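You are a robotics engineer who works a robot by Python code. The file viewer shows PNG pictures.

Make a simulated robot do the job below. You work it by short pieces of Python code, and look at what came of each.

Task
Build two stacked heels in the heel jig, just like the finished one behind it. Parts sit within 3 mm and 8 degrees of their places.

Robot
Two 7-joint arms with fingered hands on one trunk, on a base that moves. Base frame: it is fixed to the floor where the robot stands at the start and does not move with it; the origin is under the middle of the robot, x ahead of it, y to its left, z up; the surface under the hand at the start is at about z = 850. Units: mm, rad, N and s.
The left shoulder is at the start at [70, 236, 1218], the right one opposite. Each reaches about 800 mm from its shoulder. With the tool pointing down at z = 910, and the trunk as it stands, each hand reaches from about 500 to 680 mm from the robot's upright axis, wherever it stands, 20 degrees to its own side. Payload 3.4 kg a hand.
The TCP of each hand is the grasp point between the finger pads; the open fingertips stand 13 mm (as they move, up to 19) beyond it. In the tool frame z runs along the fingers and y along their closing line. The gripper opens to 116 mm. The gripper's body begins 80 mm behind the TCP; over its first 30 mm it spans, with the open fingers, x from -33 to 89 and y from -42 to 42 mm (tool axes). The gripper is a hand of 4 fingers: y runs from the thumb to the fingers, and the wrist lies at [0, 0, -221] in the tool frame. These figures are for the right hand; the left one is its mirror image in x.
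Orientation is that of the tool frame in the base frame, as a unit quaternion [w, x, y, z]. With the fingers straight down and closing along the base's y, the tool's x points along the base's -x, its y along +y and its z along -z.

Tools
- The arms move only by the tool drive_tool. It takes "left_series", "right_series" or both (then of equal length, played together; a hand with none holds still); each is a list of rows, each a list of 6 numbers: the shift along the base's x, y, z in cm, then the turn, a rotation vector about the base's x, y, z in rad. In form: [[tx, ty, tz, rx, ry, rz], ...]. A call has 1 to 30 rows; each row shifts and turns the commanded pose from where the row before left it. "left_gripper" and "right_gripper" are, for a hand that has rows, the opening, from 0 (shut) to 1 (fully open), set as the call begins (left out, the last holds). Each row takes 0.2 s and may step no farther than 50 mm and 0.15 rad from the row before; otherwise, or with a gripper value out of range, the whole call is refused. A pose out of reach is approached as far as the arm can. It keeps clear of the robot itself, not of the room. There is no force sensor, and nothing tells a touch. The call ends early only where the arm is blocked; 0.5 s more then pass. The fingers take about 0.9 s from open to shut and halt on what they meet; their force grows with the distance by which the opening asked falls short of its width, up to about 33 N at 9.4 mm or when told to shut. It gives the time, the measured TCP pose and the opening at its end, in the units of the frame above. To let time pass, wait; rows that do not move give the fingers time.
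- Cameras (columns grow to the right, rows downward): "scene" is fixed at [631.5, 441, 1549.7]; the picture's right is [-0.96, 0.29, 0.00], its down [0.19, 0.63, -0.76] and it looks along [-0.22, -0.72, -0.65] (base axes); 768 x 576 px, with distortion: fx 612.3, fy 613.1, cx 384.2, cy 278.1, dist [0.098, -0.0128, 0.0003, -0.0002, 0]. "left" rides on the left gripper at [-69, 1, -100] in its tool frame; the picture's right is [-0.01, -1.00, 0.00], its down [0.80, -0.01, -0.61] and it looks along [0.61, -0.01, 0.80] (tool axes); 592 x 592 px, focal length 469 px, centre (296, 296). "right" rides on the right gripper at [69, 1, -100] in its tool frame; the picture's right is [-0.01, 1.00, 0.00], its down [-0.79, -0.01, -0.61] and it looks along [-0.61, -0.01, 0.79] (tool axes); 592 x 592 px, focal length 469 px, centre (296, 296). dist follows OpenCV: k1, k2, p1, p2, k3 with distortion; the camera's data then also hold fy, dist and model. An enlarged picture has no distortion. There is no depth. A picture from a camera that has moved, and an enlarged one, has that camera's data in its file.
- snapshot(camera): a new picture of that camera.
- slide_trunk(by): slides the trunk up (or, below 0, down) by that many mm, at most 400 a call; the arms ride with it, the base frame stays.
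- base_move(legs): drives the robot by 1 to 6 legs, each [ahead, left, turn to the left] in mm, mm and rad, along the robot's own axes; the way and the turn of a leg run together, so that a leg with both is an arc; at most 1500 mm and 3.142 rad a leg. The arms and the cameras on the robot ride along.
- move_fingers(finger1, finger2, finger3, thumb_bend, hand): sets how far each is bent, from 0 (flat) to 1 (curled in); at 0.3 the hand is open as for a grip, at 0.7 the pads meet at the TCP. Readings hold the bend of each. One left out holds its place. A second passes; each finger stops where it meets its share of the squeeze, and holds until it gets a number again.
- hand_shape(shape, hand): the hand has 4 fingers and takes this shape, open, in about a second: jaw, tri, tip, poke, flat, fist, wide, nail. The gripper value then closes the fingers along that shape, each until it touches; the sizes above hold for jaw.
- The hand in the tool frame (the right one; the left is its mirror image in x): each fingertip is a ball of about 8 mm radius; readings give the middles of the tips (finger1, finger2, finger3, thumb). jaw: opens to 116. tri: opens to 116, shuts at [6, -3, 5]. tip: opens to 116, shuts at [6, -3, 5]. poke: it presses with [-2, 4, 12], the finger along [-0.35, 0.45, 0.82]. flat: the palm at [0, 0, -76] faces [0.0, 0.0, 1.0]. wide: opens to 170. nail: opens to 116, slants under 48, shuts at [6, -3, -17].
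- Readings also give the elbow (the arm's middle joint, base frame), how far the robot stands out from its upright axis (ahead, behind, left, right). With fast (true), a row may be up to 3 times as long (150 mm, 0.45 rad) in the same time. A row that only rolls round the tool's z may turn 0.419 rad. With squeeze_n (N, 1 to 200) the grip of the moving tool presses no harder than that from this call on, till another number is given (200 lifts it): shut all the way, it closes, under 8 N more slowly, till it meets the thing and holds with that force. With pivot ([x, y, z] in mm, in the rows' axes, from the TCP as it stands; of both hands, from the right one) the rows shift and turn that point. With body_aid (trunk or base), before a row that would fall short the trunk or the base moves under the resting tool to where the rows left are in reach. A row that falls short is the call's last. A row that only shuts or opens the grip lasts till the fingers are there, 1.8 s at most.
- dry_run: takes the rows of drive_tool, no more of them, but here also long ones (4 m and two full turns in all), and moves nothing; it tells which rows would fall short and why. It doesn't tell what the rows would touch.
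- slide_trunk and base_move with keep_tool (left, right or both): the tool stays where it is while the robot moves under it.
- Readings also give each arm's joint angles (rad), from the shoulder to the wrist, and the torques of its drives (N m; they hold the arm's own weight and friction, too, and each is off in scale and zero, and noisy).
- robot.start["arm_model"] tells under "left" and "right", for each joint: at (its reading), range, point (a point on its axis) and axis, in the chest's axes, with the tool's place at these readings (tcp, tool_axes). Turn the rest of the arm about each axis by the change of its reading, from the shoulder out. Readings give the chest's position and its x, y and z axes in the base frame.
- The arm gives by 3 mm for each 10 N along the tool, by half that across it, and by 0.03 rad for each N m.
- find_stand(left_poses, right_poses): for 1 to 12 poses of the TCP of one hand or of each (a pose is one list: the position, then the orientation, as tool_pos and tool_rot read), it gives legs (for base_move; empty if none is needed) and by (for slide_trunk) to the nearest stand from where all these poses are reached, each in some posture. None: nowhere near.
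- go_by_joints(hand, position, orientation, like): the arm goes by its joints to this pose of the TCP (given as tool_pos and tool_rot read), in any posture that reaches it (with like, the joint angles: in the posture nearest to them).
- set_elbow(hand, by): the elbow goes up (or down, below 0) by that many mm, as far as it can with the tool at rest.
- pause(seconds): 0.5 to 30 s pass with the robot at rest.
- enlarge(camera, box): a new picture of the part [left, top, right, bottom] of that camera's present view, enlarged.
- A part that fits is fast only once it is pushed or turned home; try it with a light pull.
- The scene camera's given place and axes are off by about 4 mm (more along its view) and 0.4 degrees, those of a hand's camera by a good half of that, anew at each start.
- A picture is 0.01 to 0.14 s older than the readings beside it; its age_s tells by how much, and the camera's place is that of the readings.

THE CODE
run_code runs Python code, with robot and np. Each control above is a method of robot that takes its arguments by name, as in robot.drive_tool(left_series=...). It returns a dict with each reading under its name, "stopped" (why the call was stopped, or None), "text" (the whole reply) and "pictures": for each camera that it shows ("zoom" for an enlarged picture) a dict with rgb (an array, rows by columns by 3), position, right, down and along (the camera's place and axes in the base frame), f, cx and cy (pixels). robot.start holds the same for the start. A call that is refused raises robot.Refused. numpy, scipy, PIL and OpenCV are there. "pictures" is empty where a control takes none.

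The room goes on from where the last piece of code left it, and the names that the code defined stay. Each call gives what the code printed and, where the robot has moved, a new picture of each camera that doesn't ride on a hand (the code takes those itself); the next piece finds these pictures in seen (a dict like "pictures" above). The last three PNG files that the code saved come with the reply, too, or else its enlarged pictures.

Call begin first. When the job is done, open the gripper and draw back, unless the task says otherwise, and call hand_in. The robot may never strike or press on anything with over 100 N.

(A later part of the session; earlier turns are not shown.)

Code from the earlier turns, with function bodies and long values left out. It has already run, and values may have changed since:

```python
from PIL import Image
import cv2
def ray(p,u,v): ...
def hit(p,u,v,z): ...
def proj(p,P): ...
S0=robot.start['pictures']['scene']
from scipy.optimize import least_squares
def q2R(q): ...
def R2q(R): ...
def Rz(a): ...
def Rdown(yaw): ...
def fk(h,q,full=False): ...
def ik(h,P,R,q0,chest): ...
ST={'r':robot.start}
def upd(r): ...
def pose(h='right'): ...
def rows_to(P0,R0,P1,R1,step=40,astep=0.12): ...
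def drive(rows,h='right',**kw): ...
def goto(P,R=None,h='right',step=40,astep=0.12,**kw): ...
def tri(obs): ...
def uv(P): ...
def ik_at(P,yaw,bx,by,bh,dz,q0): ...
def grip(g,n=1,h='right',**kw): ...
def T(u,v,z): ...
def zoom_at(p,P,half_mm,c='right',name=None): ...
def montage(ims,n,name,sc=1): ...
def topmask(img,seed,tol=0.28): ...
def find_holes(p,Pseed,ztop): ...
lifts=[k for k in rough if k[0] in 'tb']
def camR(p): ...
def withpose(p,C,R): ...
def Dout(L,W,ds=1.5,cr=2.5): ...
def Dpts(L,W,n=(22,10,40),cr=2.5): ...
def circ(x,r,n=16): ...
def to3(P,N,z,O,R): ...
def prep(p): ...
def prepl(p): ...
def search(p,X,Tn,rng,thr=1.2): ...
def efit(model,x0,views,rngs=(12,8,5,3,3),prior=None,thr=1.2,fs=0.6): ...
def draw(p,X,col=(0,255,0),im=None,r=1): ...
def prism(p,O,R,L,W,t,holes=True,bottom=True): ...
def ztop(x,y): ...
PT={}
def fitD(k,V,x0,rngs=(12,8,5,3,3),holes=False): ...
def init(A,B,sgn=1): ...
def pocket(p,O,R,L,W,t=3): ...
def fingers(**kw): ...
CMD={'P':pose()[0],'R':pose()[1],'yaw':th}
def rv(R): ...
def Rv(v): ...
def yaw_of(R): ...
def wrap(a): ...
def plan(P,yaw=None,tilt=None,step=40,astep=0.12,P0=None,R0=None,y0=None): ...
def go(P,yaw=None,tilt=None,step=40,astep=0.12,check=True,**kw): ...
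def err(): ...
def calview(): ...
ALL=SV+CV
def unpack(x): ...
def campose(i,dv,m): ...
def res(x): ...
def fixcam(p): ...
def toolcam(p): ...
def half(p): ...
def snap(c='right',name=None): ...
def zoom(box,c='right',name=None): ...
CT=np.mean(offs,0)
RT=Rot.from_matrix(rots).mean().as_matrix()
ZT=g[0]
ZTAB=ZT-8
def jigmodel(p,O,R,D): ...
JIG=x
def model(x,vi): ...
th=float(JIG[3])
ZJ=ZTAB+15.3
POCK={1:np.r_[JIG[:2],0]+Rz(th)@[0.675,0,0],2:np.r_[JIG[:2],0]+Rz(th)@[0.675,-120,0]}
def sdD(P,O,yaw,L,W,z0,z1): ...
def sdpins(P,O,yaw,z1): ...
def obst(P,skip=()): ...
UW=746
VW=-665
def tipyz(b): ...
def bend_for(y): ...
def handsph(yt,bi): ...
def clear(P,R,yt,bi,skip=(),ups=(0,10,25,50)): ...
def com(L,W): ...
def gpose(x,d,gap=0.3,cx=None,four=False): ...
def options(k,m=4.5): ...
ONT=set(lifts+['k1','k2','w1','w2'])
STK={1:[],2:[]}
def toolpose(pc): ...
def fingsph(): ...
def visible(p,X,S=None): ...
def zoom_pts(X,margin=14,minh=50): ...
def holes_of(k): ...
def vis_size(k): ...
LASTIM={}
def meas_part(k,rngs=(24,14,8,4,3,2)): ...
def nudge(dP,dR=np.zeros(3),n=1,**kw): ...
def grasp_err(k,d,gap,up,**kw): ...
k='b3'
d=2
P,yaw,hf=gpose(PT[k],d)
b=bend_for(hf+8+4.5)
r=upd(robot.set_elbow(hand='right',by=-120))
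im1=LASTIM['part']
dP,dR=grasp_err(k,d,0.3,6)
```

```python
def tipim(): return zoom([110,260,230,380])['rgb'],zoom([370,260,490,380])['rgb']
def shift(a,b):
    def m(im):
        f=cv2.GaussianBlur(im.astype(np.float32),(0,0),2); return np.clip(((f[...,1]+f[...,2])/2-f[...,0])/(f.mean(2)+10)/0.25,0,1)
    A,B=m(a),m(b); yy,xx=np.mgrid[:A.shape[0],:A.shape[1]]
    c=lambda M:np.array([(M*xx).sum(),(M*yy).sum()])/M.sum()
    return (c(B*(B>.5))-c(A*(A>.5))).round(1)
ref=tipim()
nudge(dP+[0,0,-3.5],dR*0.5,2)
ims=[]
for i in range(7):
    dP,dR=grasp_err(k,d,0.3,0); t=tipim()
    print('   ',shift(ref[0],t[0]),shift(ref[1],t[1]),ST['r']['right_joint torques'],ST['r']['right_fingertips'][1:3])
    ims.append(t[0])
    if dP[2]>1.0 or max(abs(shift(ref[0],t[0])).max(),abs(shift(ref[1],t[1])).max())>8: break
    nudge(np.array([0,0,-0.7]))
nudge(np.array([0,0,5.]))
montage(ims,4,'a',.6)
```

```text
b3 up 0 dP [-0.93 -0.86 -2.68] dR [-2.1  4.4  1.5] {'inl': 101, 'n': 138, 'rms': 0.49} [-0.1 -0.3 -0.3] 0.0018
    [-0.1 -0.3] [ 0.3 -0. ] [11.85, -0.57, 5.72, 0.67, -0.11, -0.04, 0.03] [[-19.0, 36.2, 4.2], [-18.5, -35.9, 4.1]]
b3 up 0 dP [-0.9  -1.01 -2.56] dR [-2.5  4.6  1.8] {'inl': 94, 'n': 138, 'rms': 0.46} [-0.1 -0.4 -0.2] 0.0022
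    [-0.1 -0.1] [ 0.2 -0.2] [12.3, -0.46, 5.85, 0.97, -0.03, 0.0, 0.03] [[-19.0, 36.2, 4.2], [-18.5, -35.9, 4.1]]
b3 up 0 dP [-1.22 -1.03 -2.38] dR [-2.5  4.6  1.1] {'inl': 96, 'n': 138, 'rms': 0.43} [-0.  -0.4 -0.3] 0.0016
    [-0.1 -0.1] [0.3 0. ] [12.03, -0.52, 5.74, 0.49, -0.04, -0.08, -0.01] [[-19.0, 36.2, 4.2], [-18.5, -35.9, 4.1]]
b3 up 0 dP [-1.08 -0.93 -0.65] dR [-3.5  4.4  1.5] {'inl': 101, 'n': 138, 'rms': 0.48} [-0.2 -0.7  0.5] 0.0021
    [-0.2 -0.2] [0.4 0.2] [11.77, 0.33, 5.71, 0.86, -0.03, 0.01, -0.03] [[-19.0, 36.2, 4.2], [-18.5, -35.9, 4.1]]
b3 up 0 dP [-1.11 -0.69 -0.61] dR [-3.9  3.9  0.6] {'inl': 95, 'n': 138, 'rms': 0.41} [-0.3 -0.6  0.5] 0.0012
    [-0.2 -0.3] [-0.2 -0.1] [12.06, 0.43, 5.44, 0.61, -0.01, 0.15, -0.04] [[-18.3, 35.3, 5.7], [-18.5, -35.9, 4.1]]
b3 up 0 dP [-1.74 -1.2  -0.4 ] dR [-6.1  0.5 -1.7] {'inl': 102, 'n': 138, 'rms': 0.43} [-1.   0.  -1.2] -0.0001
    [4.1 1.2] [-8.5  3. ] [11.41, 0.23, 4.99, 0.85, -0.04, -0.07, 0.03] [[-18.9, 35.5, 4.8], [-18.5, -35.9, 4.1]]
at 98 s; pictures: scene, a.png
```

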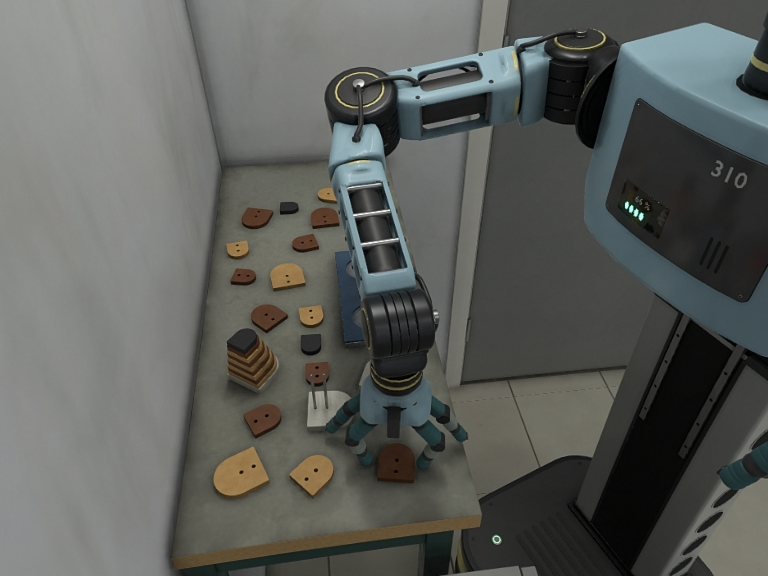

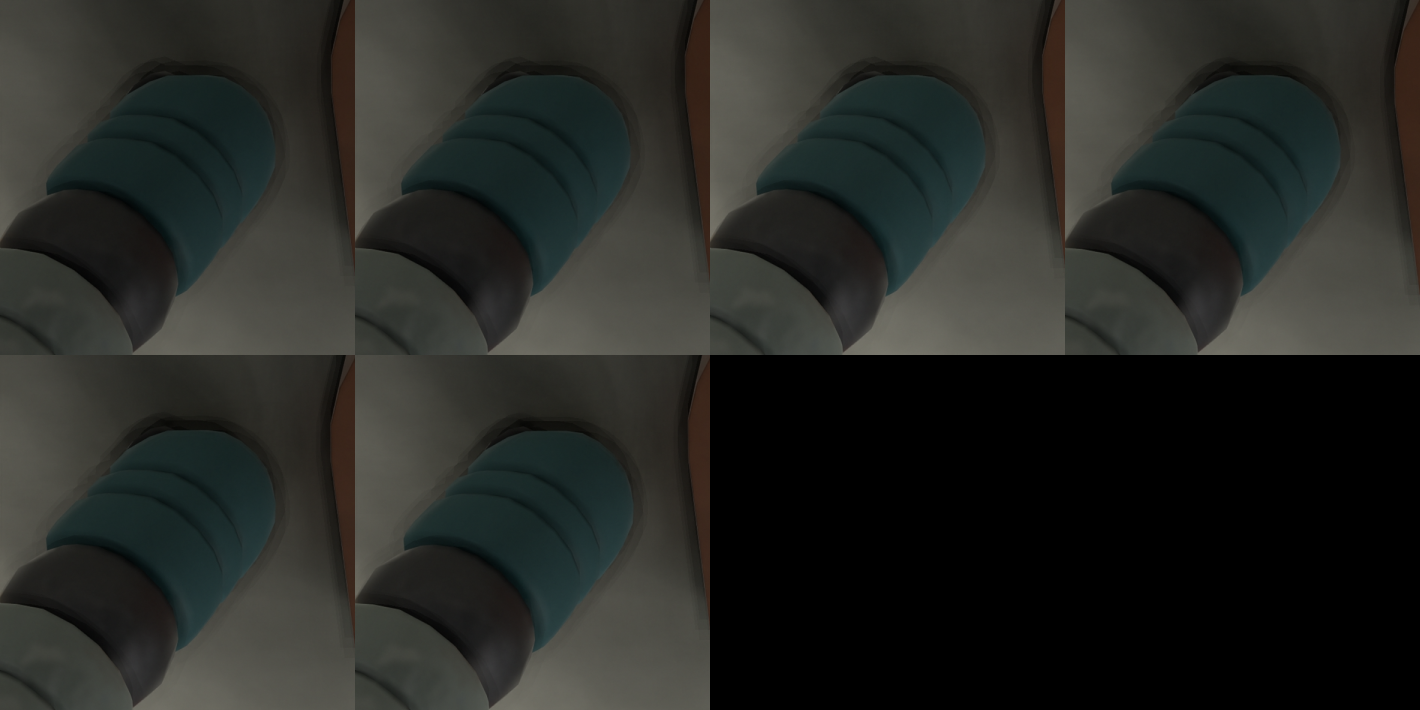

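```python
def efit(model,x0,views,rngs=(12,8,5,3,3),prior=None,thr=1.2,fs=0.6,tol=1.2):
    x=np.array(x0,float)
    for rng in rngs:
        M=[]
        for vi in range(views):
            p,X,Tn,val=model(x,vi); e,n,ok=search(p,X,Tn,rng,thr); M.append((e,n,ok&val,val))
        def f(x):
            out=[]
            for vi,(e,n,ok,_) in enumerate(M):
                p,X,_,_=model(x,vi); out.append(((proj(p,X[ok])-e[ok])*n[ok]).sum(1))
            if prior: out.append(prior(x))
            return np.concatenate(out)
        if sum(m[2].sum() for m in M)<8: return x,dict(inl=0,n=1,rms=9)
        s=least_squares(f,x,loss='cauchy',f_scale=max(fs,rng/6),x_scale='jac',max_nfev=25); x=s.x
    n=sum(m[2].sum() for m in M); r=s.fun[:n]; i=abs(r)<tol
    return x,dict(inl=int(i.sum()),n=int(sum(m[3].sum() for m in M)),rms=round(float(np.sqrt(np.mean(r[i]**2))),2) if i.any() else 9)
def meas_part(k,rngs=(30,18,10,6,4,4)):
    x=PT[k]; L,W,t=vis_size(k); P,N=Dpts(L,W)
    p=zoom_pts(to3(P,N,0,x[:3],Rz(x[3]))[0],22,minh=90); S=fingsph()
    def model(y,vi):
        X,Tn,v=prism(p,y[:3],Rz(y[3]),L,W,t,holes_of(k),k[0]!='w'); return p,X,Tn,v&vis
    vis=visible(p,prism(p,x[:3],Rz(x[3]),L,W,t,holes_of(k),k[0]!='w')[0],S)
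    best=None
    for o in [(0,0,0),(1.5,0,0),(-1.5,0,0),(0,1.5,0),(0,-1.5,0),(0,0,2),(0,0,-2)]:
        y,info=efit(model,x[:4]+np.r_[o,0],1,rngs=rngs if o==(0,0,0) else rngs[1:],tol=2)
        if best is None or info['inl']>best[1]['inl']: best=(y,info)
        if info['inl']>0.85*info['n']: break
    y,info=best; _,X,_,v=model(y,0); LASTIM['part']=draw(p,X[v])
    return np.r_[y,x[4:]],toolpose(p),info
nudge(np.array([0,0,10.]))
for i in range(6):
    dP,dR=grasp_err(k,d,0.8,15); nudge(dP,dR*0.5)
print('with up-down')
def bob(dP,dR,a=6):
    drive([list(map(float,np.r_[(dP+[0,0,a])/10,dR])),[0]*6,[0,0,-a/20,0,0,0],[0,0,-a/20,0,0,0]])
    CMD['P']=CMD['P']+dP; CMD['R']=Rv(dR)@CMD['R']; CMD['yaw']+=dR[2]
for i in range(6):
    dP,dR=grasp_err(k,d,0.8,15); bob(dP*0.8,dR*0.5)
```

```text
b3 up 15 dP [-3.08 -0.05  1.81] dR [-5.5  0.9 -1.8] {'inl': 122, 'n': 137, 'rms': 0.72} [ 1.1 -0.5 -1.3] 0.0001
b3 up 15 dP [-0.02 -0.11  0.29] dR [-4.9  1.7  0.1] {'inl': 118, 'n': 138, 'rms': 0.7} [ 0.2  0.2 -0.5] 0.001
b3 up 15 dP [ 0.19 -0.19  0.16] dR [-4.8  0.9 -0. ] {'inl': 118, 'n': 138, 'rms': 0.74} [ 0.3  0.2 -0.5] 0.0012
b3 up 15 dP [ 1.01 -0.46 -0.72] dR [ 2.8 -4.  -0.8] {'inl': 123, 'n': 137, 'rms': 0.72} [ 0.2  1.5 -0.7] 0.0006
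b3 up 15 dP [ 0.02  0.37 -0.39] dR [ 4.  -4.1 -0.8] {'inl': 120, 'n': 137, 'rms': 0.68} [-0.  -0.6  0.4] 0.0011
b3 up 15 dP [0.07 0.16 0.17] dR [1.1 8.3 0.5] {'inl': 119, 'n': 138, 'rms': 0.71} [ 0.4  0.8 -0.6] 0.004
with up-down
b3 up 15 dP [-0.07  0.02 -0.34] dR [-0.8  0.4 -0.4] {'inl': 122, 'n': 138, 'rms': 0.77} [-0.2 -0.  -1.6] 0.0001
b3 up 15 dP [-0.72 -0.67 -0.43] dR [-1.9 -1.9 -1.1] {'inl': 122, 'n': 137, 'rms': 0.74} [ 0.9 -0.6 -0.1] -0.0003
b3 up 15 dP [-0.16  0.16 -0.12] dR [ 0.2 -0.4 -0.3] {'inl': 118, 'n': 138, 'rms': 0.7} [ 0.3  0.2 -0.7] 0.0011
b3 up 15 dP [0.62 0.26 0.31] dR [-0.7 -1.5 -0.8] {'inl': 121, 'n': 138, 'rms': 0.79} [-0.6 -0.3 -0.7] 0.0033
b3 up 15 dP [ 0.1  -0.74  0.49] dR [-0.4 -1.9 -1.3] {'inl': 119, 'n': 138, 'rms': 0.73} [ 0.7  0.7 -0.5] 0.0007
b3 up 15 dP [-0.16 -0.16  0.04] dR [-1.3 -1.6 -1.4] {'inl': 127, 'n': 138, 'rms': 0.76} [ 0.4  1.  -0.7] 0.0012
at 109 s; pictures: scene, 329_zoom.png, 332_zoom.png, 335_zoom.png
```

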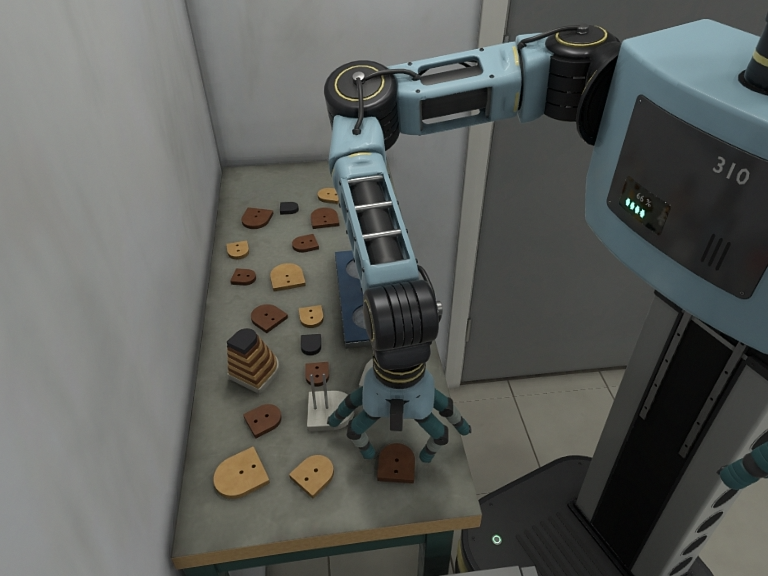

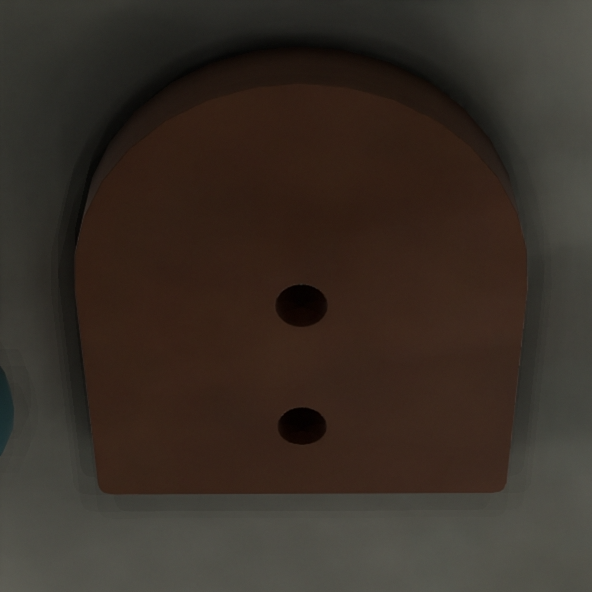

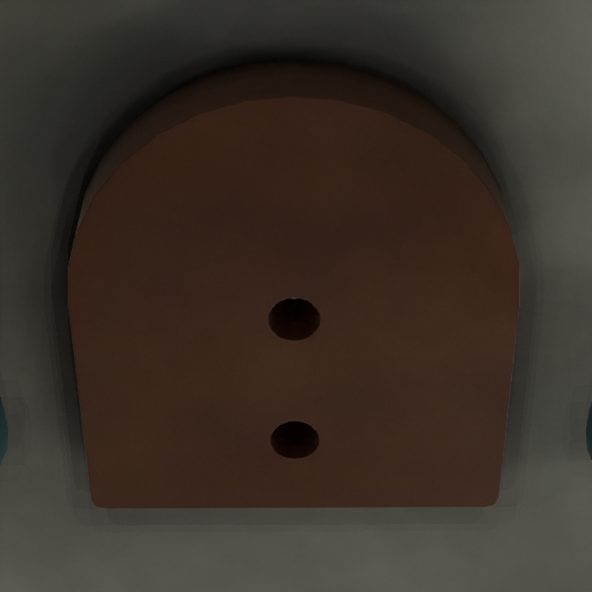

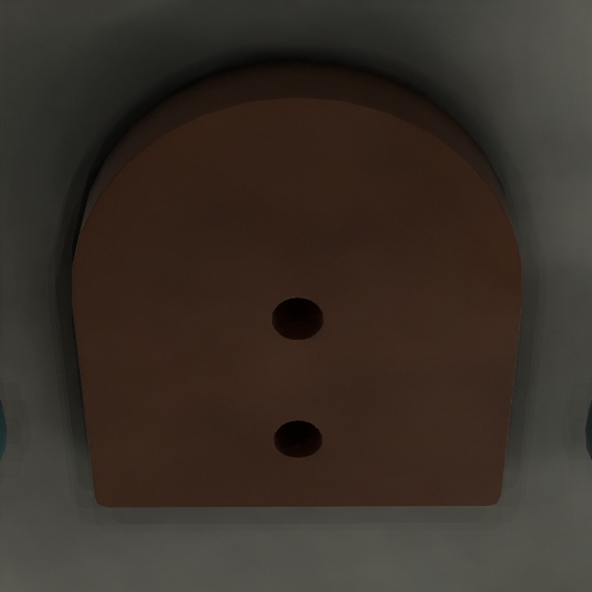

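```python
GAP=1.0
def meas_held(k,O0,R0,rngs=(24,14,8,5,4,4),tries=True):
    """pose of the held part (top face, middle of straight edge) in the tool frame"""
    L,W,t=vis_size(k); P,N=Dpts(L,W)
    X0=to3(P,N,0,O0,R0)[0]; tc=dict(position=CT,right=RT[:,0],down=RT[:,1],along=RT[:,2],f=469.1,cx=295.5,cy=295.5)
    a=proj(tc,X0); lo=a.min(0)-24; hi=a.max(0)+24; h=min(max((hi-lo).max()/2,90),296); c=np.clip((lo+hi)/2,h,592-h)
    p=toolcam(zoom([c[0]-h,c[1]-h,c[0]+h,c[1]+h])); S=fingsph()
    def model(y,vi):
        X,Tn,v=prism(p,y[:3],Rv(y[3:])@R0,L,W,t,holes_of(k),True); return p,X,Tn,v&vis
    vis=visible(p,prism(p,O0,R0,L,W,t,holes_of(k),True)[0],S); best=None
    for o in [(0,0,0,0,0,0),(1.5,0,0,0,0,0),(-1.5,0,0,0,0,0),(0,1.5,0,0,0,0),(0,-1.5,0,0,0,0),(0,0,2,0,0,0),(0,0,-2,0,0,0),(0,0,0,0,.1,0),(0,0,0,0,-.1,0)]:
        y,info=efit(model,np.r_[O0,0,0,0]+o,1,rngs=rngs,tol=2,prior=lambda y:y[3:]/0.2)
        if best is None or info['inl']>best[1]['inl']: best=(y,info)
        if info['inl']>0.85*info['n'] or not tries: break
    y,info=best; _,X,_,v=model(y,0); LASTIM['held']=draw(p,X[v])
    return y[:3],Rv(y[3:])@R0,info
def rel(x,Pt,Rt): return Rt.T@(x[:3]-Pt),Rt.T@Rz(x[3])
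dP,dR=grasp_err(k,d,GAP,0); nudge(dP+[0,0,3],dR*.5,2,squeeze_n=14)
dP,dR=grasp_err(k,d,GAP,0); nudge(dP,dR*0)
x,(Pt,Rt),info=meas_part(k); O0,R0=rel(x,Pt,Rt); print(O0,gpose(x,d,GAP)[0]-Pt)
bc=bend_for(hf+8-7); r=fingers(finger2=bc,finger3=bc); print(bc,r['right_fingertips'],r['right_bend'],r['right_gripper_width'])
O1,R1,info=meas_held(k,O0,R0); print(O1-O0,rv(R1@R0.T),info); i1=LASTIM['held']
nudge(np.array([0,0,10.]),n=3)
O2,R2,info=meas_held(k,O1,R1); print(O2-O0,rv(R2@R0.T),info,ST['r']['right_fingertips']); i2=LASTIM['held']
upd(robot.pause(seconds=3))
O3,R3,info=meas_held(k,O2,R2); print(O3-O0,rv(R3@R0.T),info)
montage([i1,i2,snap()['rgb']],3,'a'); zz=zoom_at(snap('scene'),PT[k][:3]+[0,-20,20],70,'scene','b')
```

```text
b3 up 0 dP [  0.53   0.02 -14.68] dR [-1.2 -2.  -1.4] {'inl': 122, 'n': 138, 'rms': 0.76} [-0.7  0.8 -0.9] 0.0019
b3 up 0 dP [ 0.05 -0.04 -3.44] dR [ 4.   7.5 -0.5] {'inl': 118, 'n': 138, 'rms': 0.69} [-0.1 -0.1 -0.8] 0.0016
[-4.21781925e+01 -7.13167376e-03  6.80956861e+00] [-0.02026241 -0.14324896 -0.81484923]
0.589240506329114 [[18.9, 84.4, -5.0], [-19.2, 30.2, 4.4], [-18.6, -28.4, 5.4], [18.5, -84.0, -5.1]] [0.1, 0.55, 0.56, 0.13] 152.7
[-0.14405492  0.67475759  0.36310944] [0.00246091 0.00440506 0.0006052 ] {'inl': 108, 'n': 126, 'rms': 0.75}
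[-0.01673744  1.47740954  1.16096661] [6.05225108e-02 1.26510505e-02 5.19412816e-05] {'inl': 113, 'n': 126, 'rms': 0.76} [[18.9, 84.4, -5.0], [-18.7, 30.6, 6.0], [-19.1, -27.5, 5.4], [18.5, -84.0, -5.1]]
[-1.56730553  1.81577985  8.06222621] [0.06816444 0.07733098 0.08192516] {'inl': 51, 'n': 121, 'rms': 0.6}
at 116 s; pictures: scene, a.png, b.png
```

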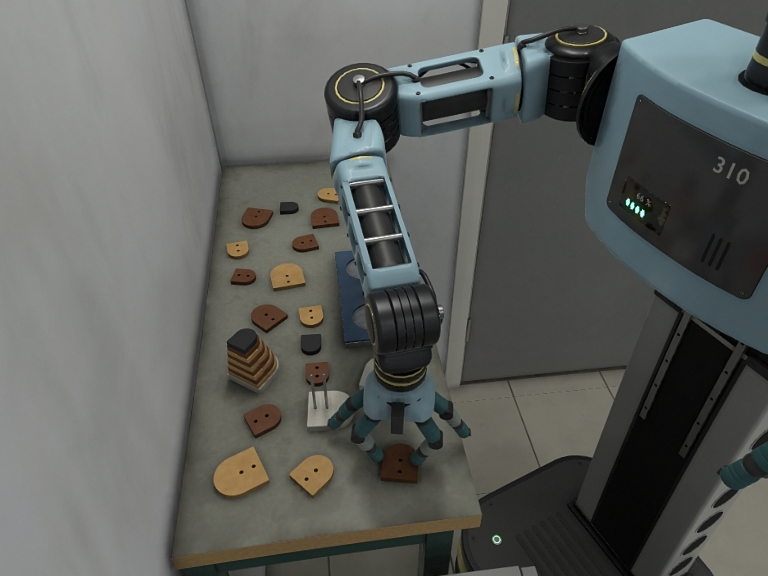

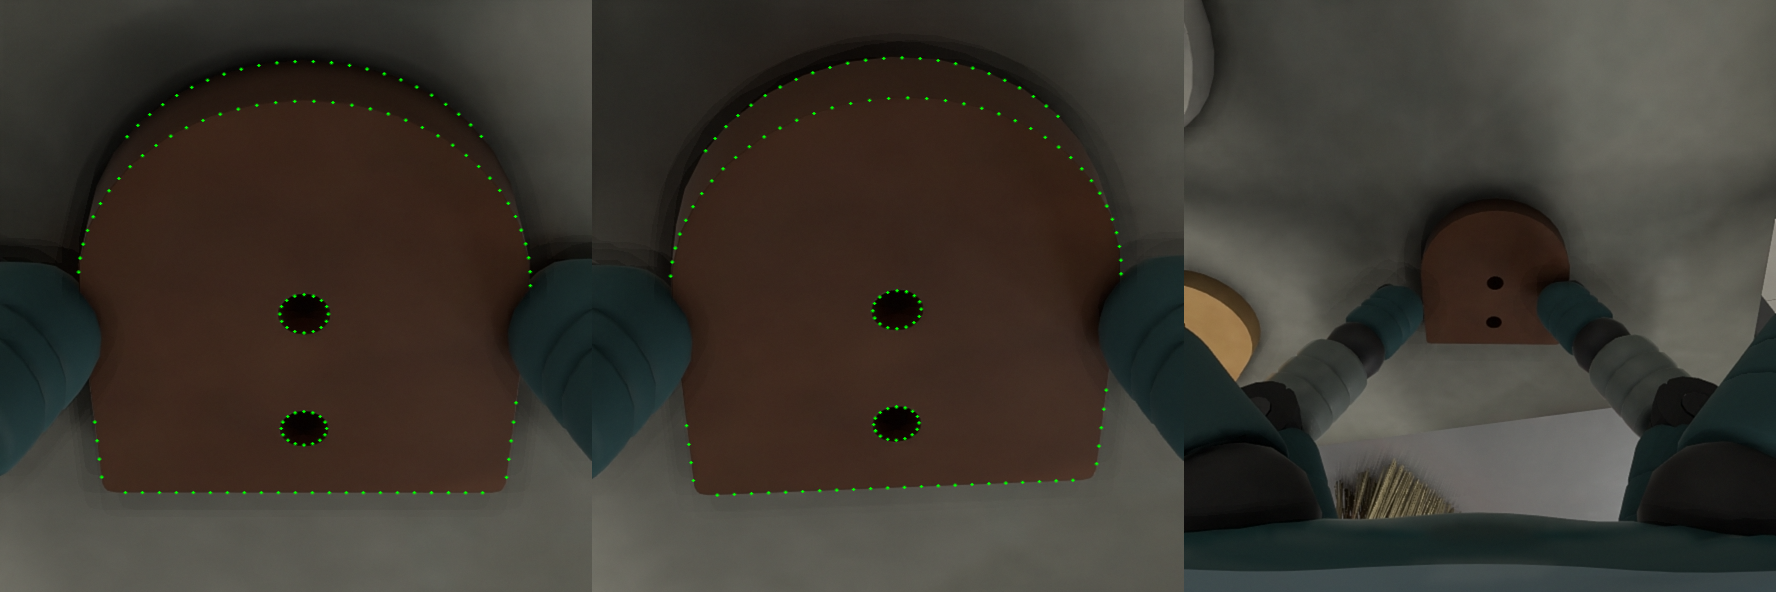

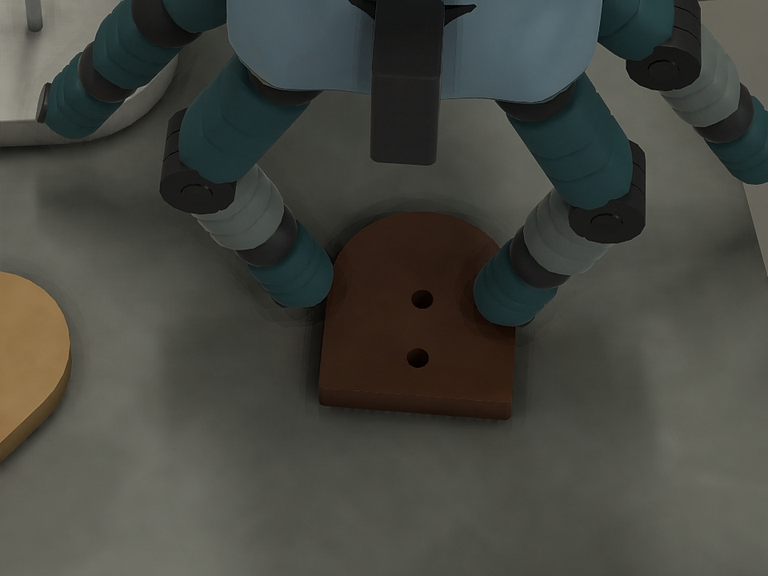

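```python
nudge(np.array([0,0,15.]),n=2)
fingers(finger2=b,finger3=b)
x,(Pt,Rt),info=meas_part(k,rngs=(60,40,25,12,6,4)); print(x-PT[k],info); PT[k]=np.r_[x[:2],ZT,x[3:]]; i1=LASTIM['part']
def sync():
    Pm,Rm=pose(); CMD.update(P=Pm,R=Rm,yaw=CMD['yaw']+wrap(yaw_of(Rm)-CMD['yaw']))
def go(P,yaw=None,tilt=None,step=40,astep=0.12,check=True,**kw):
    rows,R,yaw=plan(P,yaw,tilt,step,astep)
    if check and len(rows)>1:
        rr=rows if len(rows)<=30 else [list(np.array(a)+np.array(b)) for a,b in zip(rows[0::2],rows[1::2]+[[0]*6])][:30]
        t=robot.dry_run(right_series=[list(map(float,a)) for a in rr])['text']
        if 'every row is in reach' not in t: raise RuntimeError(t)
    r=drive(rows,**kw); CMD.update(P=np.array(P,float),R=R,yaw=yaw)
    Pm,Rm=pose(); e=Pm-CMD['P']; CMD['P']=Pm
    er=rv(Rm@R.T)
    if np.linalg.norm(er)>0.012: sync()
    if r['stopped'] or 'out of reach' in r['text'] or np.linalg.norm(e)>14:
        print(r['text']); sync(); raise RuntimeError('move fell short')
    return r
sync(); go(np.r_[CMD['P'][:2],1040])
Pv=T(540,20,1120); dv_=np.array([631.5,441,1549.7])-Pv; el=np.arctan2(dv_[2],np.hypot(*dv_[:2])); az=np.arctan2(dv_[1],dv_[0]); print(el,az)
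go(Pv,az,Rz(az)@[0,-el,0]); print(ST['r']['right_joint angles'])
im2=[]
for bb in (0.5,0.56,0.61):
    fingers(finger2=bb,finger3=bb); Pm,Rm=pose(); tp=np.array(ST['r']['right_fingertips'])[1:3]@Rm.T+Pm
    sc=snap('scene'); z=zoom_at(sc,tp.mean(0),45,'scene'); im2.append(draw(z,tp,r=2)); print(z['f'],(tp.mean(0)-z['position'])@z['along'])
montage(im2,2,'b')
```

```text
[-5.15735905  1.53367282 -0.88905121 -0.00926467  0.          0.
  0.        ] {'inl': 121, 'n': 136, 'rms': 0.75}
0.6919966993577557 1.385545554357462
[1.55, 1.21, -1.326, 2.056, -1.232, 1.124, 1.197]
3531.4 651.2354767664715
3534.3 651.4527579326129
3534.3 651.815560232628
at 125 s; pictures: scene, b.png
```

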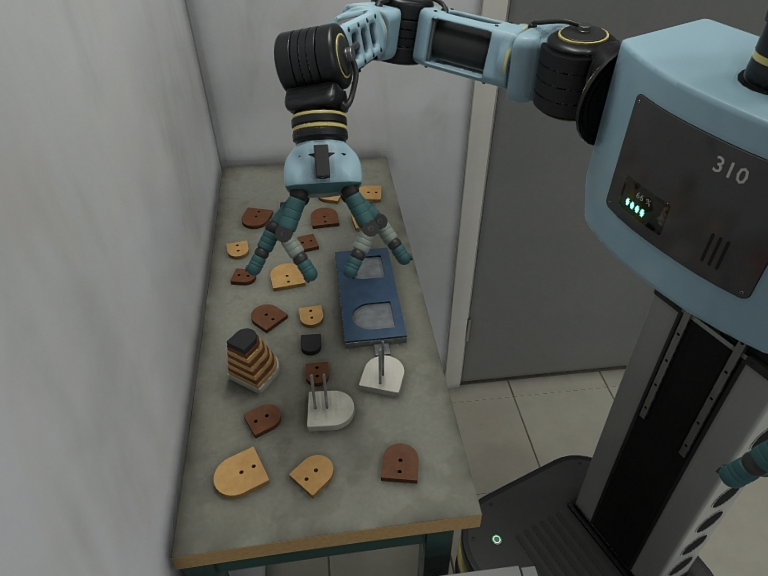

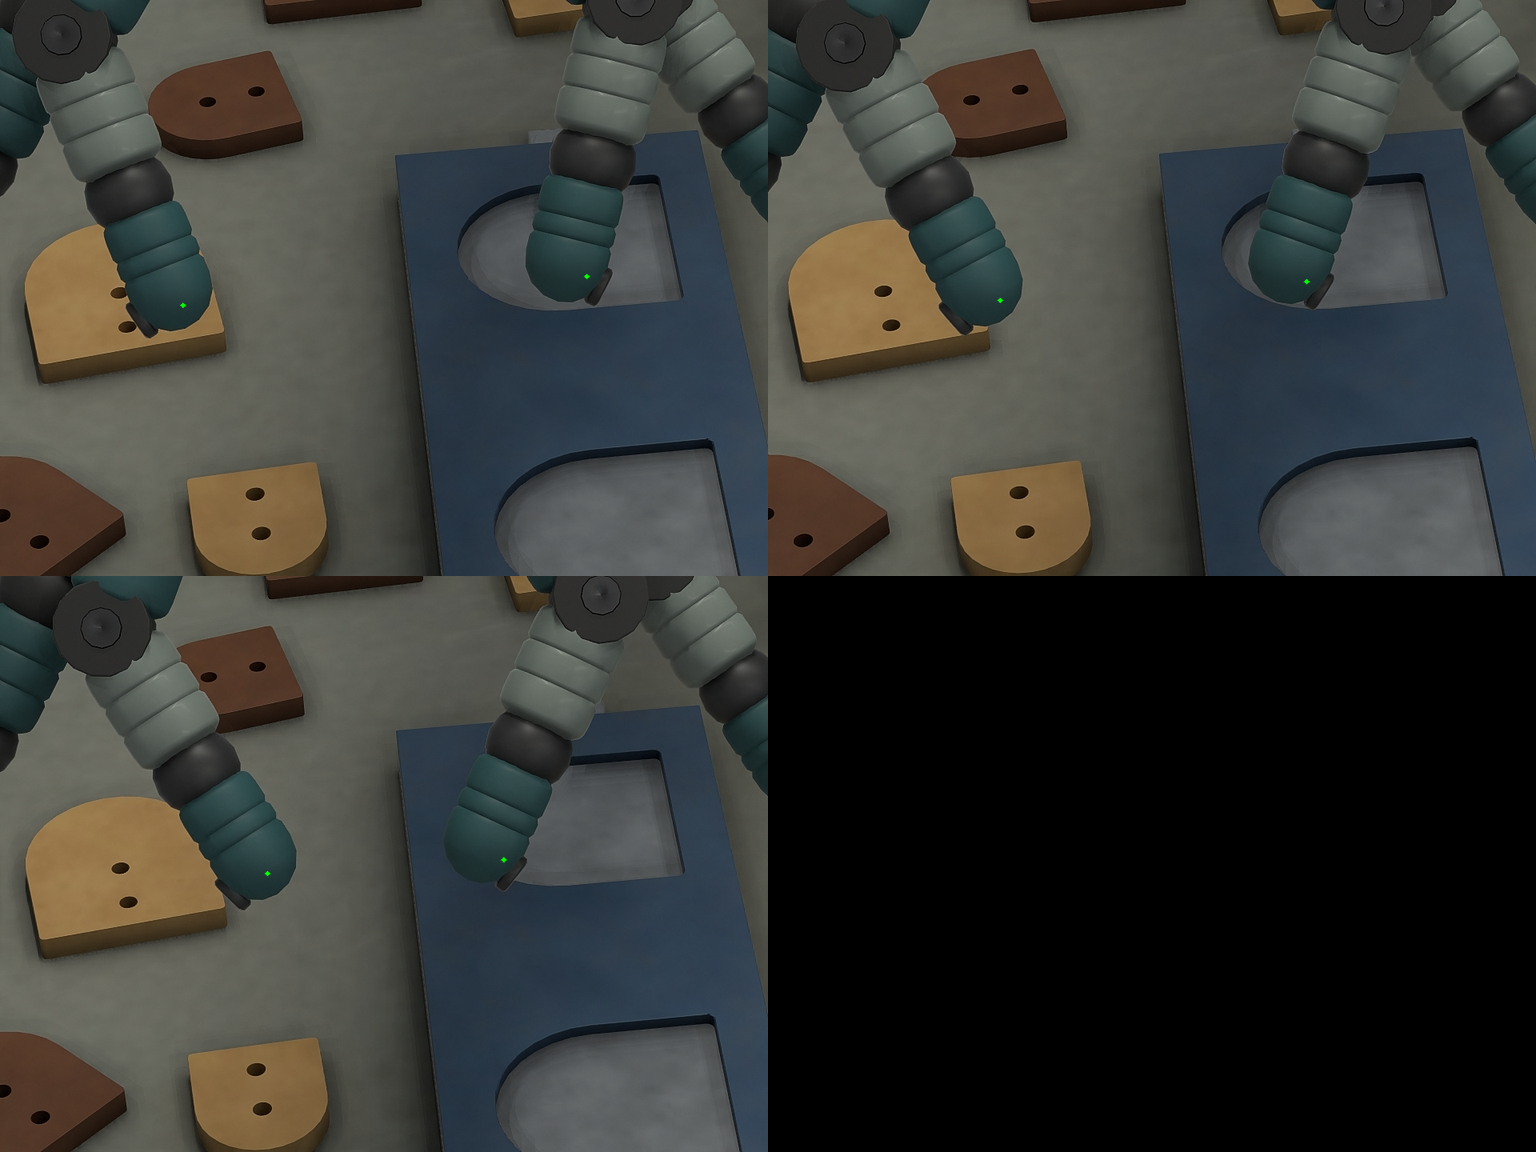

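```python
import os,glob
fs=sorted(glob.glob('[0-9]*.png'),key=lambda f:int(f.split('_')[0])); print(len(fs)); print([f for f in fs if 'zoom' not in f][-75:])
```

```text
0
[]
at 125 s; pictures: none, as the robot has not moved
```

```python
print(os.getcwd(),os.listdir('.')[:40])
sc=snap('scene'); z=zoom([340,320,440,420],'scene','a')
print(PT['w2'],PT['b3'])
P,yaw,hf=gpose(PT['b3'],2)
for kk in ['w2']:
    x=PT[kk]
    for px in (10,26):
        q=x[:3]+Rz(x[3])@[px,0,70]; print(q,Rdown(yaw).T@(q-P-[5,-1.5,0]))
print(clear(P,Rdown(yaw),hf+12.5,0.1,('b3',)))
```

```text
/workdir/runs/start0 ['now.json', '.link', '.new', 'left2.png', 'a.png', '.mark', 'z0.png', 'nail.png', '.shown', 'z1.png', 'tri.png', 'printed.txt', 'left.png', 'pics', 'z2.png', 'SV.pkl', 'b.png', 'left3.png', 'right.png', 'tip.png']
[454.85530555 -40.39646207 861.39675567  -1.96289973  63.
  58.          12.        ] [488.33930623  50.2615986  857.39675567  -1.95368967  51.
  46.           8.        ]
[451.03397526 -49.63753532 931.39675567] [ 64.76120684   2.47940584 -68.7       ]
[444.91984678 -64.42325251 931.39675567] [ 80.76052825   2.62676479 -68.7       ]
(3.2, 'w1')
at 125 s; pictures: a.png
```

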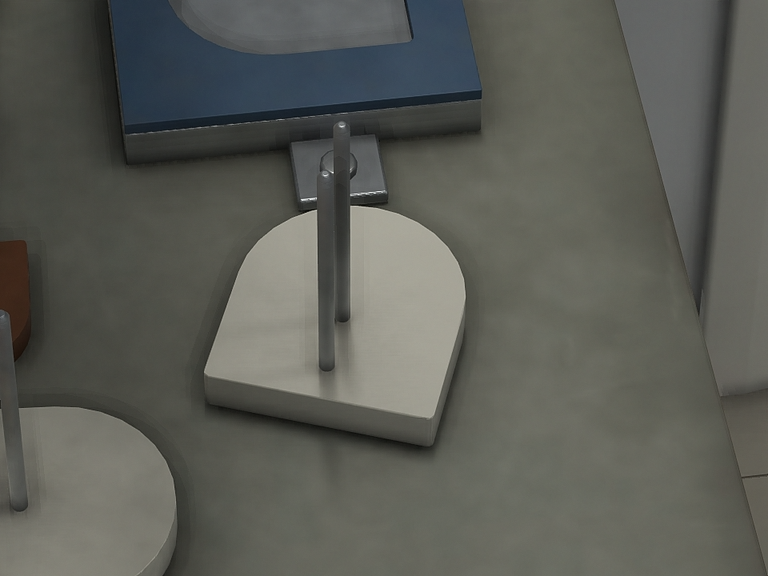

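```python
fs=sorted([f for f in os.listdir('pics') if f.endswith('.png')],key=lambda f:int(f.split('_')[0])); print(len(fs)); print([f for f in fs if 'zoom' not in f and int(f.split('_')[0])>240])
```

```text
266
['241_scene.png', '245_scene.png', '250_scene.png', '259_right.png', '262_right.png', '264_right.png', '265_scene.png', '269_right.png', '274_right.png', '279_right.png', '284_right.png', '289_right.png', '294_right.png', '299_scene.png', '301_right.png', '304_right.png', '307_right.png', '310_right.png', '313_right.png', '316_right.png', '319_right.png', '322_right.png', '325_right.png', '328_right.png', '331_right.png', '334_right.png', '337_scene.png', '338_right.png', '341_right.png', '344_right.png', '352_right.png', '353_scene.png', '355_scene.png', '358_right.png', '365_scene.png', '368_scene.png', '371_scene.png', '373_scene.png', '374_scene.png']
at 125 s; pictures: none, as the robot has not moved
```

```python
ld=lambda f:np.array(Image.open('pics/'+f).convert('RGB'))
print([f for f in fs if 244<int(f.split('_')[0])<266])
montage([cv2.resize(ld(f)[300:500,300:500],(592,592),interpolation=cv2.INTER_CUBIC) for f in ['245_scene.png','250_scene.png','265_scene.png']]+[ld(f) for f in ['259_right.png','262_right.png','358_right.png']],3,'a')
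```

```text
['245_scene.png', '250_scene.png', '259_right.png', '260_zoom.png', '262_right.png', '263_zoom.png', '264_right.png', '265_scene.png']
at 125 s; pictures: a.png
```

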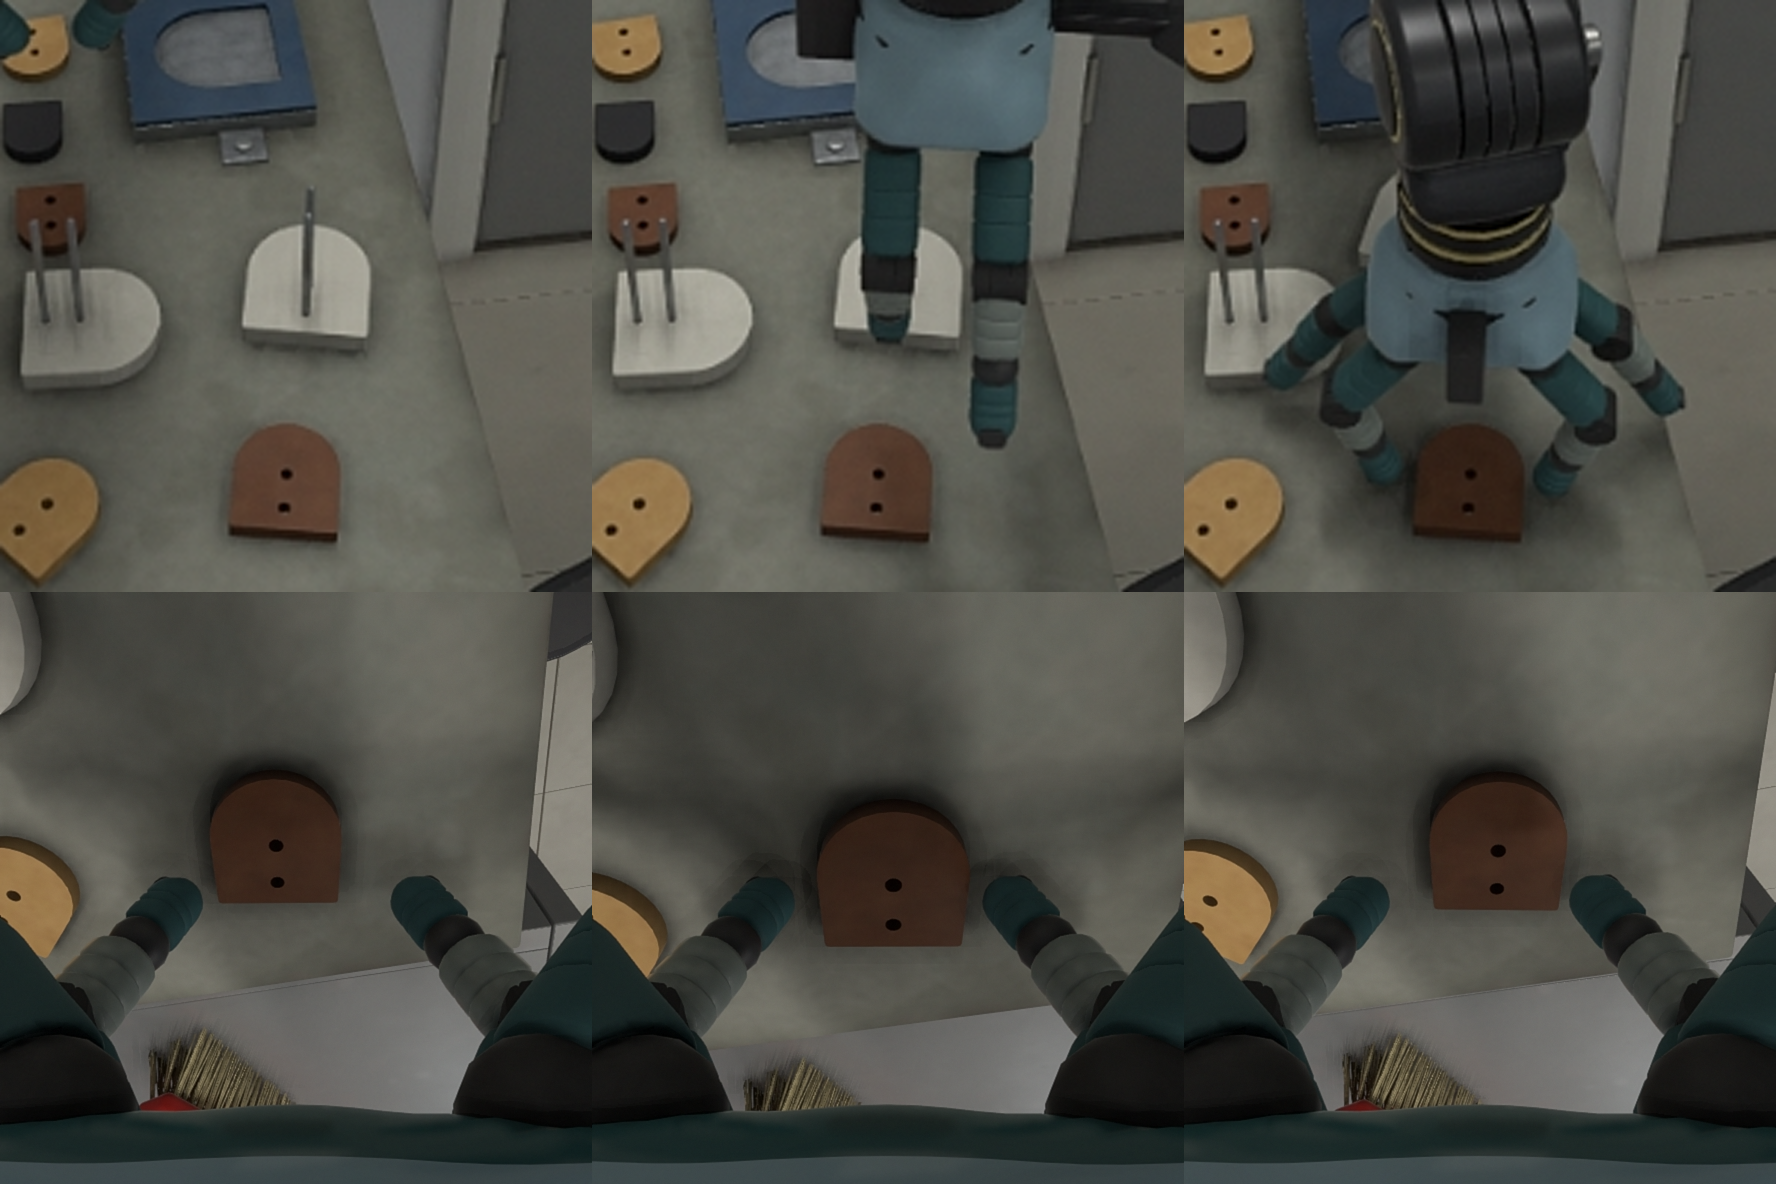

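```python
sc=snap('scene')
# calibrate the scene camera on the known parts
def allmodel(p,ks):
    Xs=[];Ts=[];Vs=[];I=[]
    for kk in ks:
        x=PT[kk]; a,b_,c=prism(p,x[:3],Rz(x[3]),*x[4:7],False,False); Xs.append(a[::2]);Ts.append(b_[::2]);Vs.append(c[::2])
    return np.vstack(Xs),np.vstack(Ts),np.concatenate(Vs)
S00=half(dict(S0)); b3now=PT['b3'].copy()
ks=[kk for kk in ONT if kk!='b3']
def scam(p,x): return withpose(p,p['position']+x[:3],Rv(x[3:])@camR(p))
def model(x,vi):
    p=scam(S00,x); p['ln']=prepl(S00); return (p,)+allmodel(p,ks)
SX,info=efit(model,np.zeros(6),1,rngs=(6,4,3,2,2),prior=lambda x:np.r_[x[:3]/4,x[3:]/0.007],thr=3); print(SX,info)
z=scam(zoom([340,320,440,420],'scene'),SX)
A=hit(z,204,372,ZTAB+12);B=hit(z,433,417,ZTAB+12); print(A,B,np.linalg.norm(A-B))
x0=init(A,B)
def model(x,vi): return (z,)+prism(z,np.r_[x[:2],ZTAB+12],Rz(x[2]),63,58,12,False,False)
x,info=efit(model,[x0[0],x0[1],x0[3]],1,rngs=(8,5,3)); print(x,info,PT['w2'])
PT['w2'][[0,1,3]]=x
def scene_check(name='s'):
    z=scam(zoom([185,170,465,520],'scene'),SX); X,_,_=allmodel(z,list(ONT)); im=draw(z,X,r=.6); Image.fromarray(im).save(name+'.png')
scene_check()
for kk in('w1','w2'):
    for o in options(kk): print(kk,o)
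```

```text
[-4.21235736e+00  1.20032587e+00 -5.26623647e-01  3.64779366e-03
 -2.28076543e-03  3.00528278e-04] {'inl': 672, 'n': 779, 'rms': 0.23}
[ 499.18792305 -103.6818217   861.39675567] [449.64551498 -74.02301609 861.39675567] 57.74162231843881
[474.91837956 -88.27290586  -2.106451  ] {'inl': 77, 'n': 82, 'rms': 0.22} [454.85530555 -40.39646207 861.39675567  -1.96289973  63.
  58.          12.        ]
w1 (0, np.float64(3.07), [(4.6, 'b5'), (4.6, 'b5'), (-3.7, 'b5')])
w1 (1, np.float64(4.64), [(-0.2, 'w1pins'), (-0.2, 'w1pins'), (-0.2, 'w1pins')])
w1 (2, np.float64(-0.08), [(4.6, 'b5'), (4.6, 'b5'), (3.7, 'w2')])
w1 (3, np.float64(1.49), [(-11.3, 'w2pins'), (-10.7, 'w2pins'), (-8.4, 'w2')])
w2 (0, np.float64(4.34), [(8.6, 'w2pins'), (6.4, 'b5'), (1.9, 'w1')])
w2 (1, np.float64(-0.37), [(-0.8, 'tabs'), (-0.8, 'tabs'), (-0.8, 'tabs')])
w2 (2, np.float64(1.2), [(8.7, 'w2pins'), (7.7, 'jig'), (-1.9, 'jig')])
w2 (3, np.float64(2.77), [(-0.8, 'tabs'), (-1.4, 'jig'), (-8.4, 'w1')])
at 125 s; pictures: s.png
```

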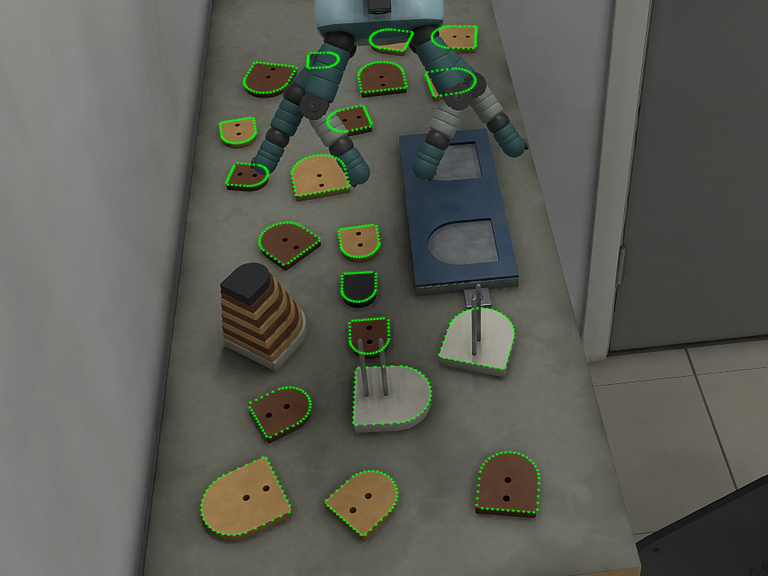

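```python
ZS=1010
def travel(P,yaw,zs=ZS):
    if CMD['P'][2]<zs-5: go(np.r_[CMD['P'][:2],zs],tilt=rv(CMD['R']@Rdown(CMD['yaw']).T))
    go(np.r_[P[:2],max(zs,P[2])],yaw)
def approach(k,d,bi,m=3.5,gap=0.8,cx=None,four=False,zs=ZS):
    P,yaw,hf=gpose(PT[k],d,gap,cx,four); b=bend_for(hf+8+m)
    c=clear(P,Rdown(yaw),hf+8+m,None if four else bi,(k,)); print(k,'clear',c,'yaw',round(yaw-th,2))
    travel(P,yaw,zs)
    if four:
        upd(robot.hand_shape(shape='jaw',hand='right')); grip((2*(hf+m)+1)/116)
    else:
        fingers(finger1=bi,thumb_bend=bi,finger2=b,finger3=b)
    go(P+[0,0,95]); go(P+[0,0,40],step=25); print(ST['r']['right_joint angles'],ST['r']['right_fingertips'])
    dP,dR=grasp_err(k,d,gap,16,cx=cx,four=four); nudge(dP,dR,2)
    for i in range(4):
        dP,dR=grasp_err(k,d,gap,16,cx=cx,four=four)
        if np.hypot(*dP[:2])<0.9 and np.linalg.norm(dR)<0.012: break
        nudge(dP,dR*0.6)
    nudge(np.r_[dP[:2]*.5,dP[2]-12],n=2)
    return hf
def lower(k,d,gap,tol=0.25,**kw):
    for i in range(5):
        dP,dR=grasp_err(k,d,gap,0,**kw)
        if dP[2]>-tol: break
        nudge(np.r_[dP[:2]*0.5,dP[2]-0.2])
def show_held(O,R,O0,R0,info):
    print('t',ST['r']['t'],'dO',(O-O0).round(2),'rot',(rv(R@R0.T)*57.3).round(1),info,ST['r']['right_fingertips'][1:3])
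k='b3';d=2
go(T(500,60,1060),th+1.36)
hf=approach(k,d,0.0)
lower(k,d,0.6)
nudge(np.zeros(3),squeeze_n=4)
x,(Pt,Rt),info=meas_part(k); O0,R0=rel(x,Pt,Rt); print('O0',O0)
bc=bend_for(hf+8-7); r=fingers(finger2=bc,finger3=bc)
O1,R1,info=meas_held(k,O0,R0,tries=False); show_held(O1,R1,O0,R0,info); ims=[LASTIM['held']]
nudge(np.array([0,0,5.]),n=2)
for w in (0,1,2,4):
    if w: upd(robot.pause(seconds=w))
    O1,R1,info=meas_held(k,O1,R1,tries=False); show_held(O1,R1,O0,R0,info); ims.append(LASTIM['held'])
montage(ims,3,'a',.8)
```

```text
b3 clear (6.3, 'w1') yaw 1.35
[1.515, 0.494, -1.787, 1.831, -1.681, 1.349, 1.925] [[18.7, 95.1, -14.2], [-19.1, 34.1, 5.0], [-18.6, -33.9, 4.8], [18.9, -92.5, -10.7]]
b3 up 16 dP [  1.15  -1.53 -24.66] dR [ 0.3 -2.9  1.8] {'inl': 122, 'n': 135, 'rms': 0.73} [ 1.2 -0.4 -0.9] -0.0003
b3 up 16 dP [ 0.46 -1.43 -0.42] dR [-0.1 -2.5  2.3] {'inl': 118, 'n': 137, 'rms': 0.72} [ 2.1  0.4 -0.7] -0.0005
b3 up 16 dP [0.61 0.11 0.45] dR [-0.9 -1.3  1.8] {'inl': 125, 'n': 138, 'rms': 0.75} [ 0.8  0.6 -0.3] -0.001
b3 up 0 dP [-1.96  0.78 -4.08] dR [ 0.  -3.6  1.1] {'inl': 121, 'n': 132, 'rms': 0.76} [ 2.8 -0.4 -1.4] -0.0025
b3 up 0 dP [-1.23  0.39 -0.75] dR [-2.1 -1.6  1.7] {'inl': 119, 'n': 136, 'rms': 0.72} [ 1.2 -0.1 -0.5] -0.0014
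b3 up 0 dP [-0.69  0.22 -0.07] dR [-3.   1.2  0.9] {'inl': 120, 'n': 138, 'rms': 0.72} [ 1.4 -0.7 -0.1] -0.0002
O0 [-42.14963681   0.62566649   6.07066862]
t 138.3 dO [ 0.2  -0.46 -0.02] rot [0.1 0.2 0.1] {'inl': 121, 'n': 138, 'rms': 0.66} [[-18.9, 34.0, 4.0], [-19.5, -35.3, 4.9]]
t 139.2 dO [ 0.14 -0.34  2.36] rot [0.2 0.1 0.1] {'inl': 127, 'n': 138, 'rms': 0.73} [[-19.1, 33.2, 5.1], [-18.7, -34.4, 5.5]]
t 140.2 dO [ 0.23 -0.24  2.46] rot [0.1 0.  0.1] {'inl': 121, 'n': 138, 'rms': 0.72} [[-19.1, 33.2, 5.1], [-18.7, -34.4, 5.5]]
t 142.2 dO [ 0.23 -0.25  2.38] rot [0.2 0.  0.1] {'inl': 116, 'n': 138, 'rms': 0.66} [[-19.1, 33.2, 5.1], [-18.7, -34.4, 5.5]]
t 146.2 dO [ 0.25 -0.27  2.37] rot [0.2 0.1 0.2] {'inl': 123, 'n': 138, 'rms': 0.74} [[-19.1, 33.2, 5.1], [-18.7, -34.4, 5.5]]
at 146 s; pictures: scene, a.png
```

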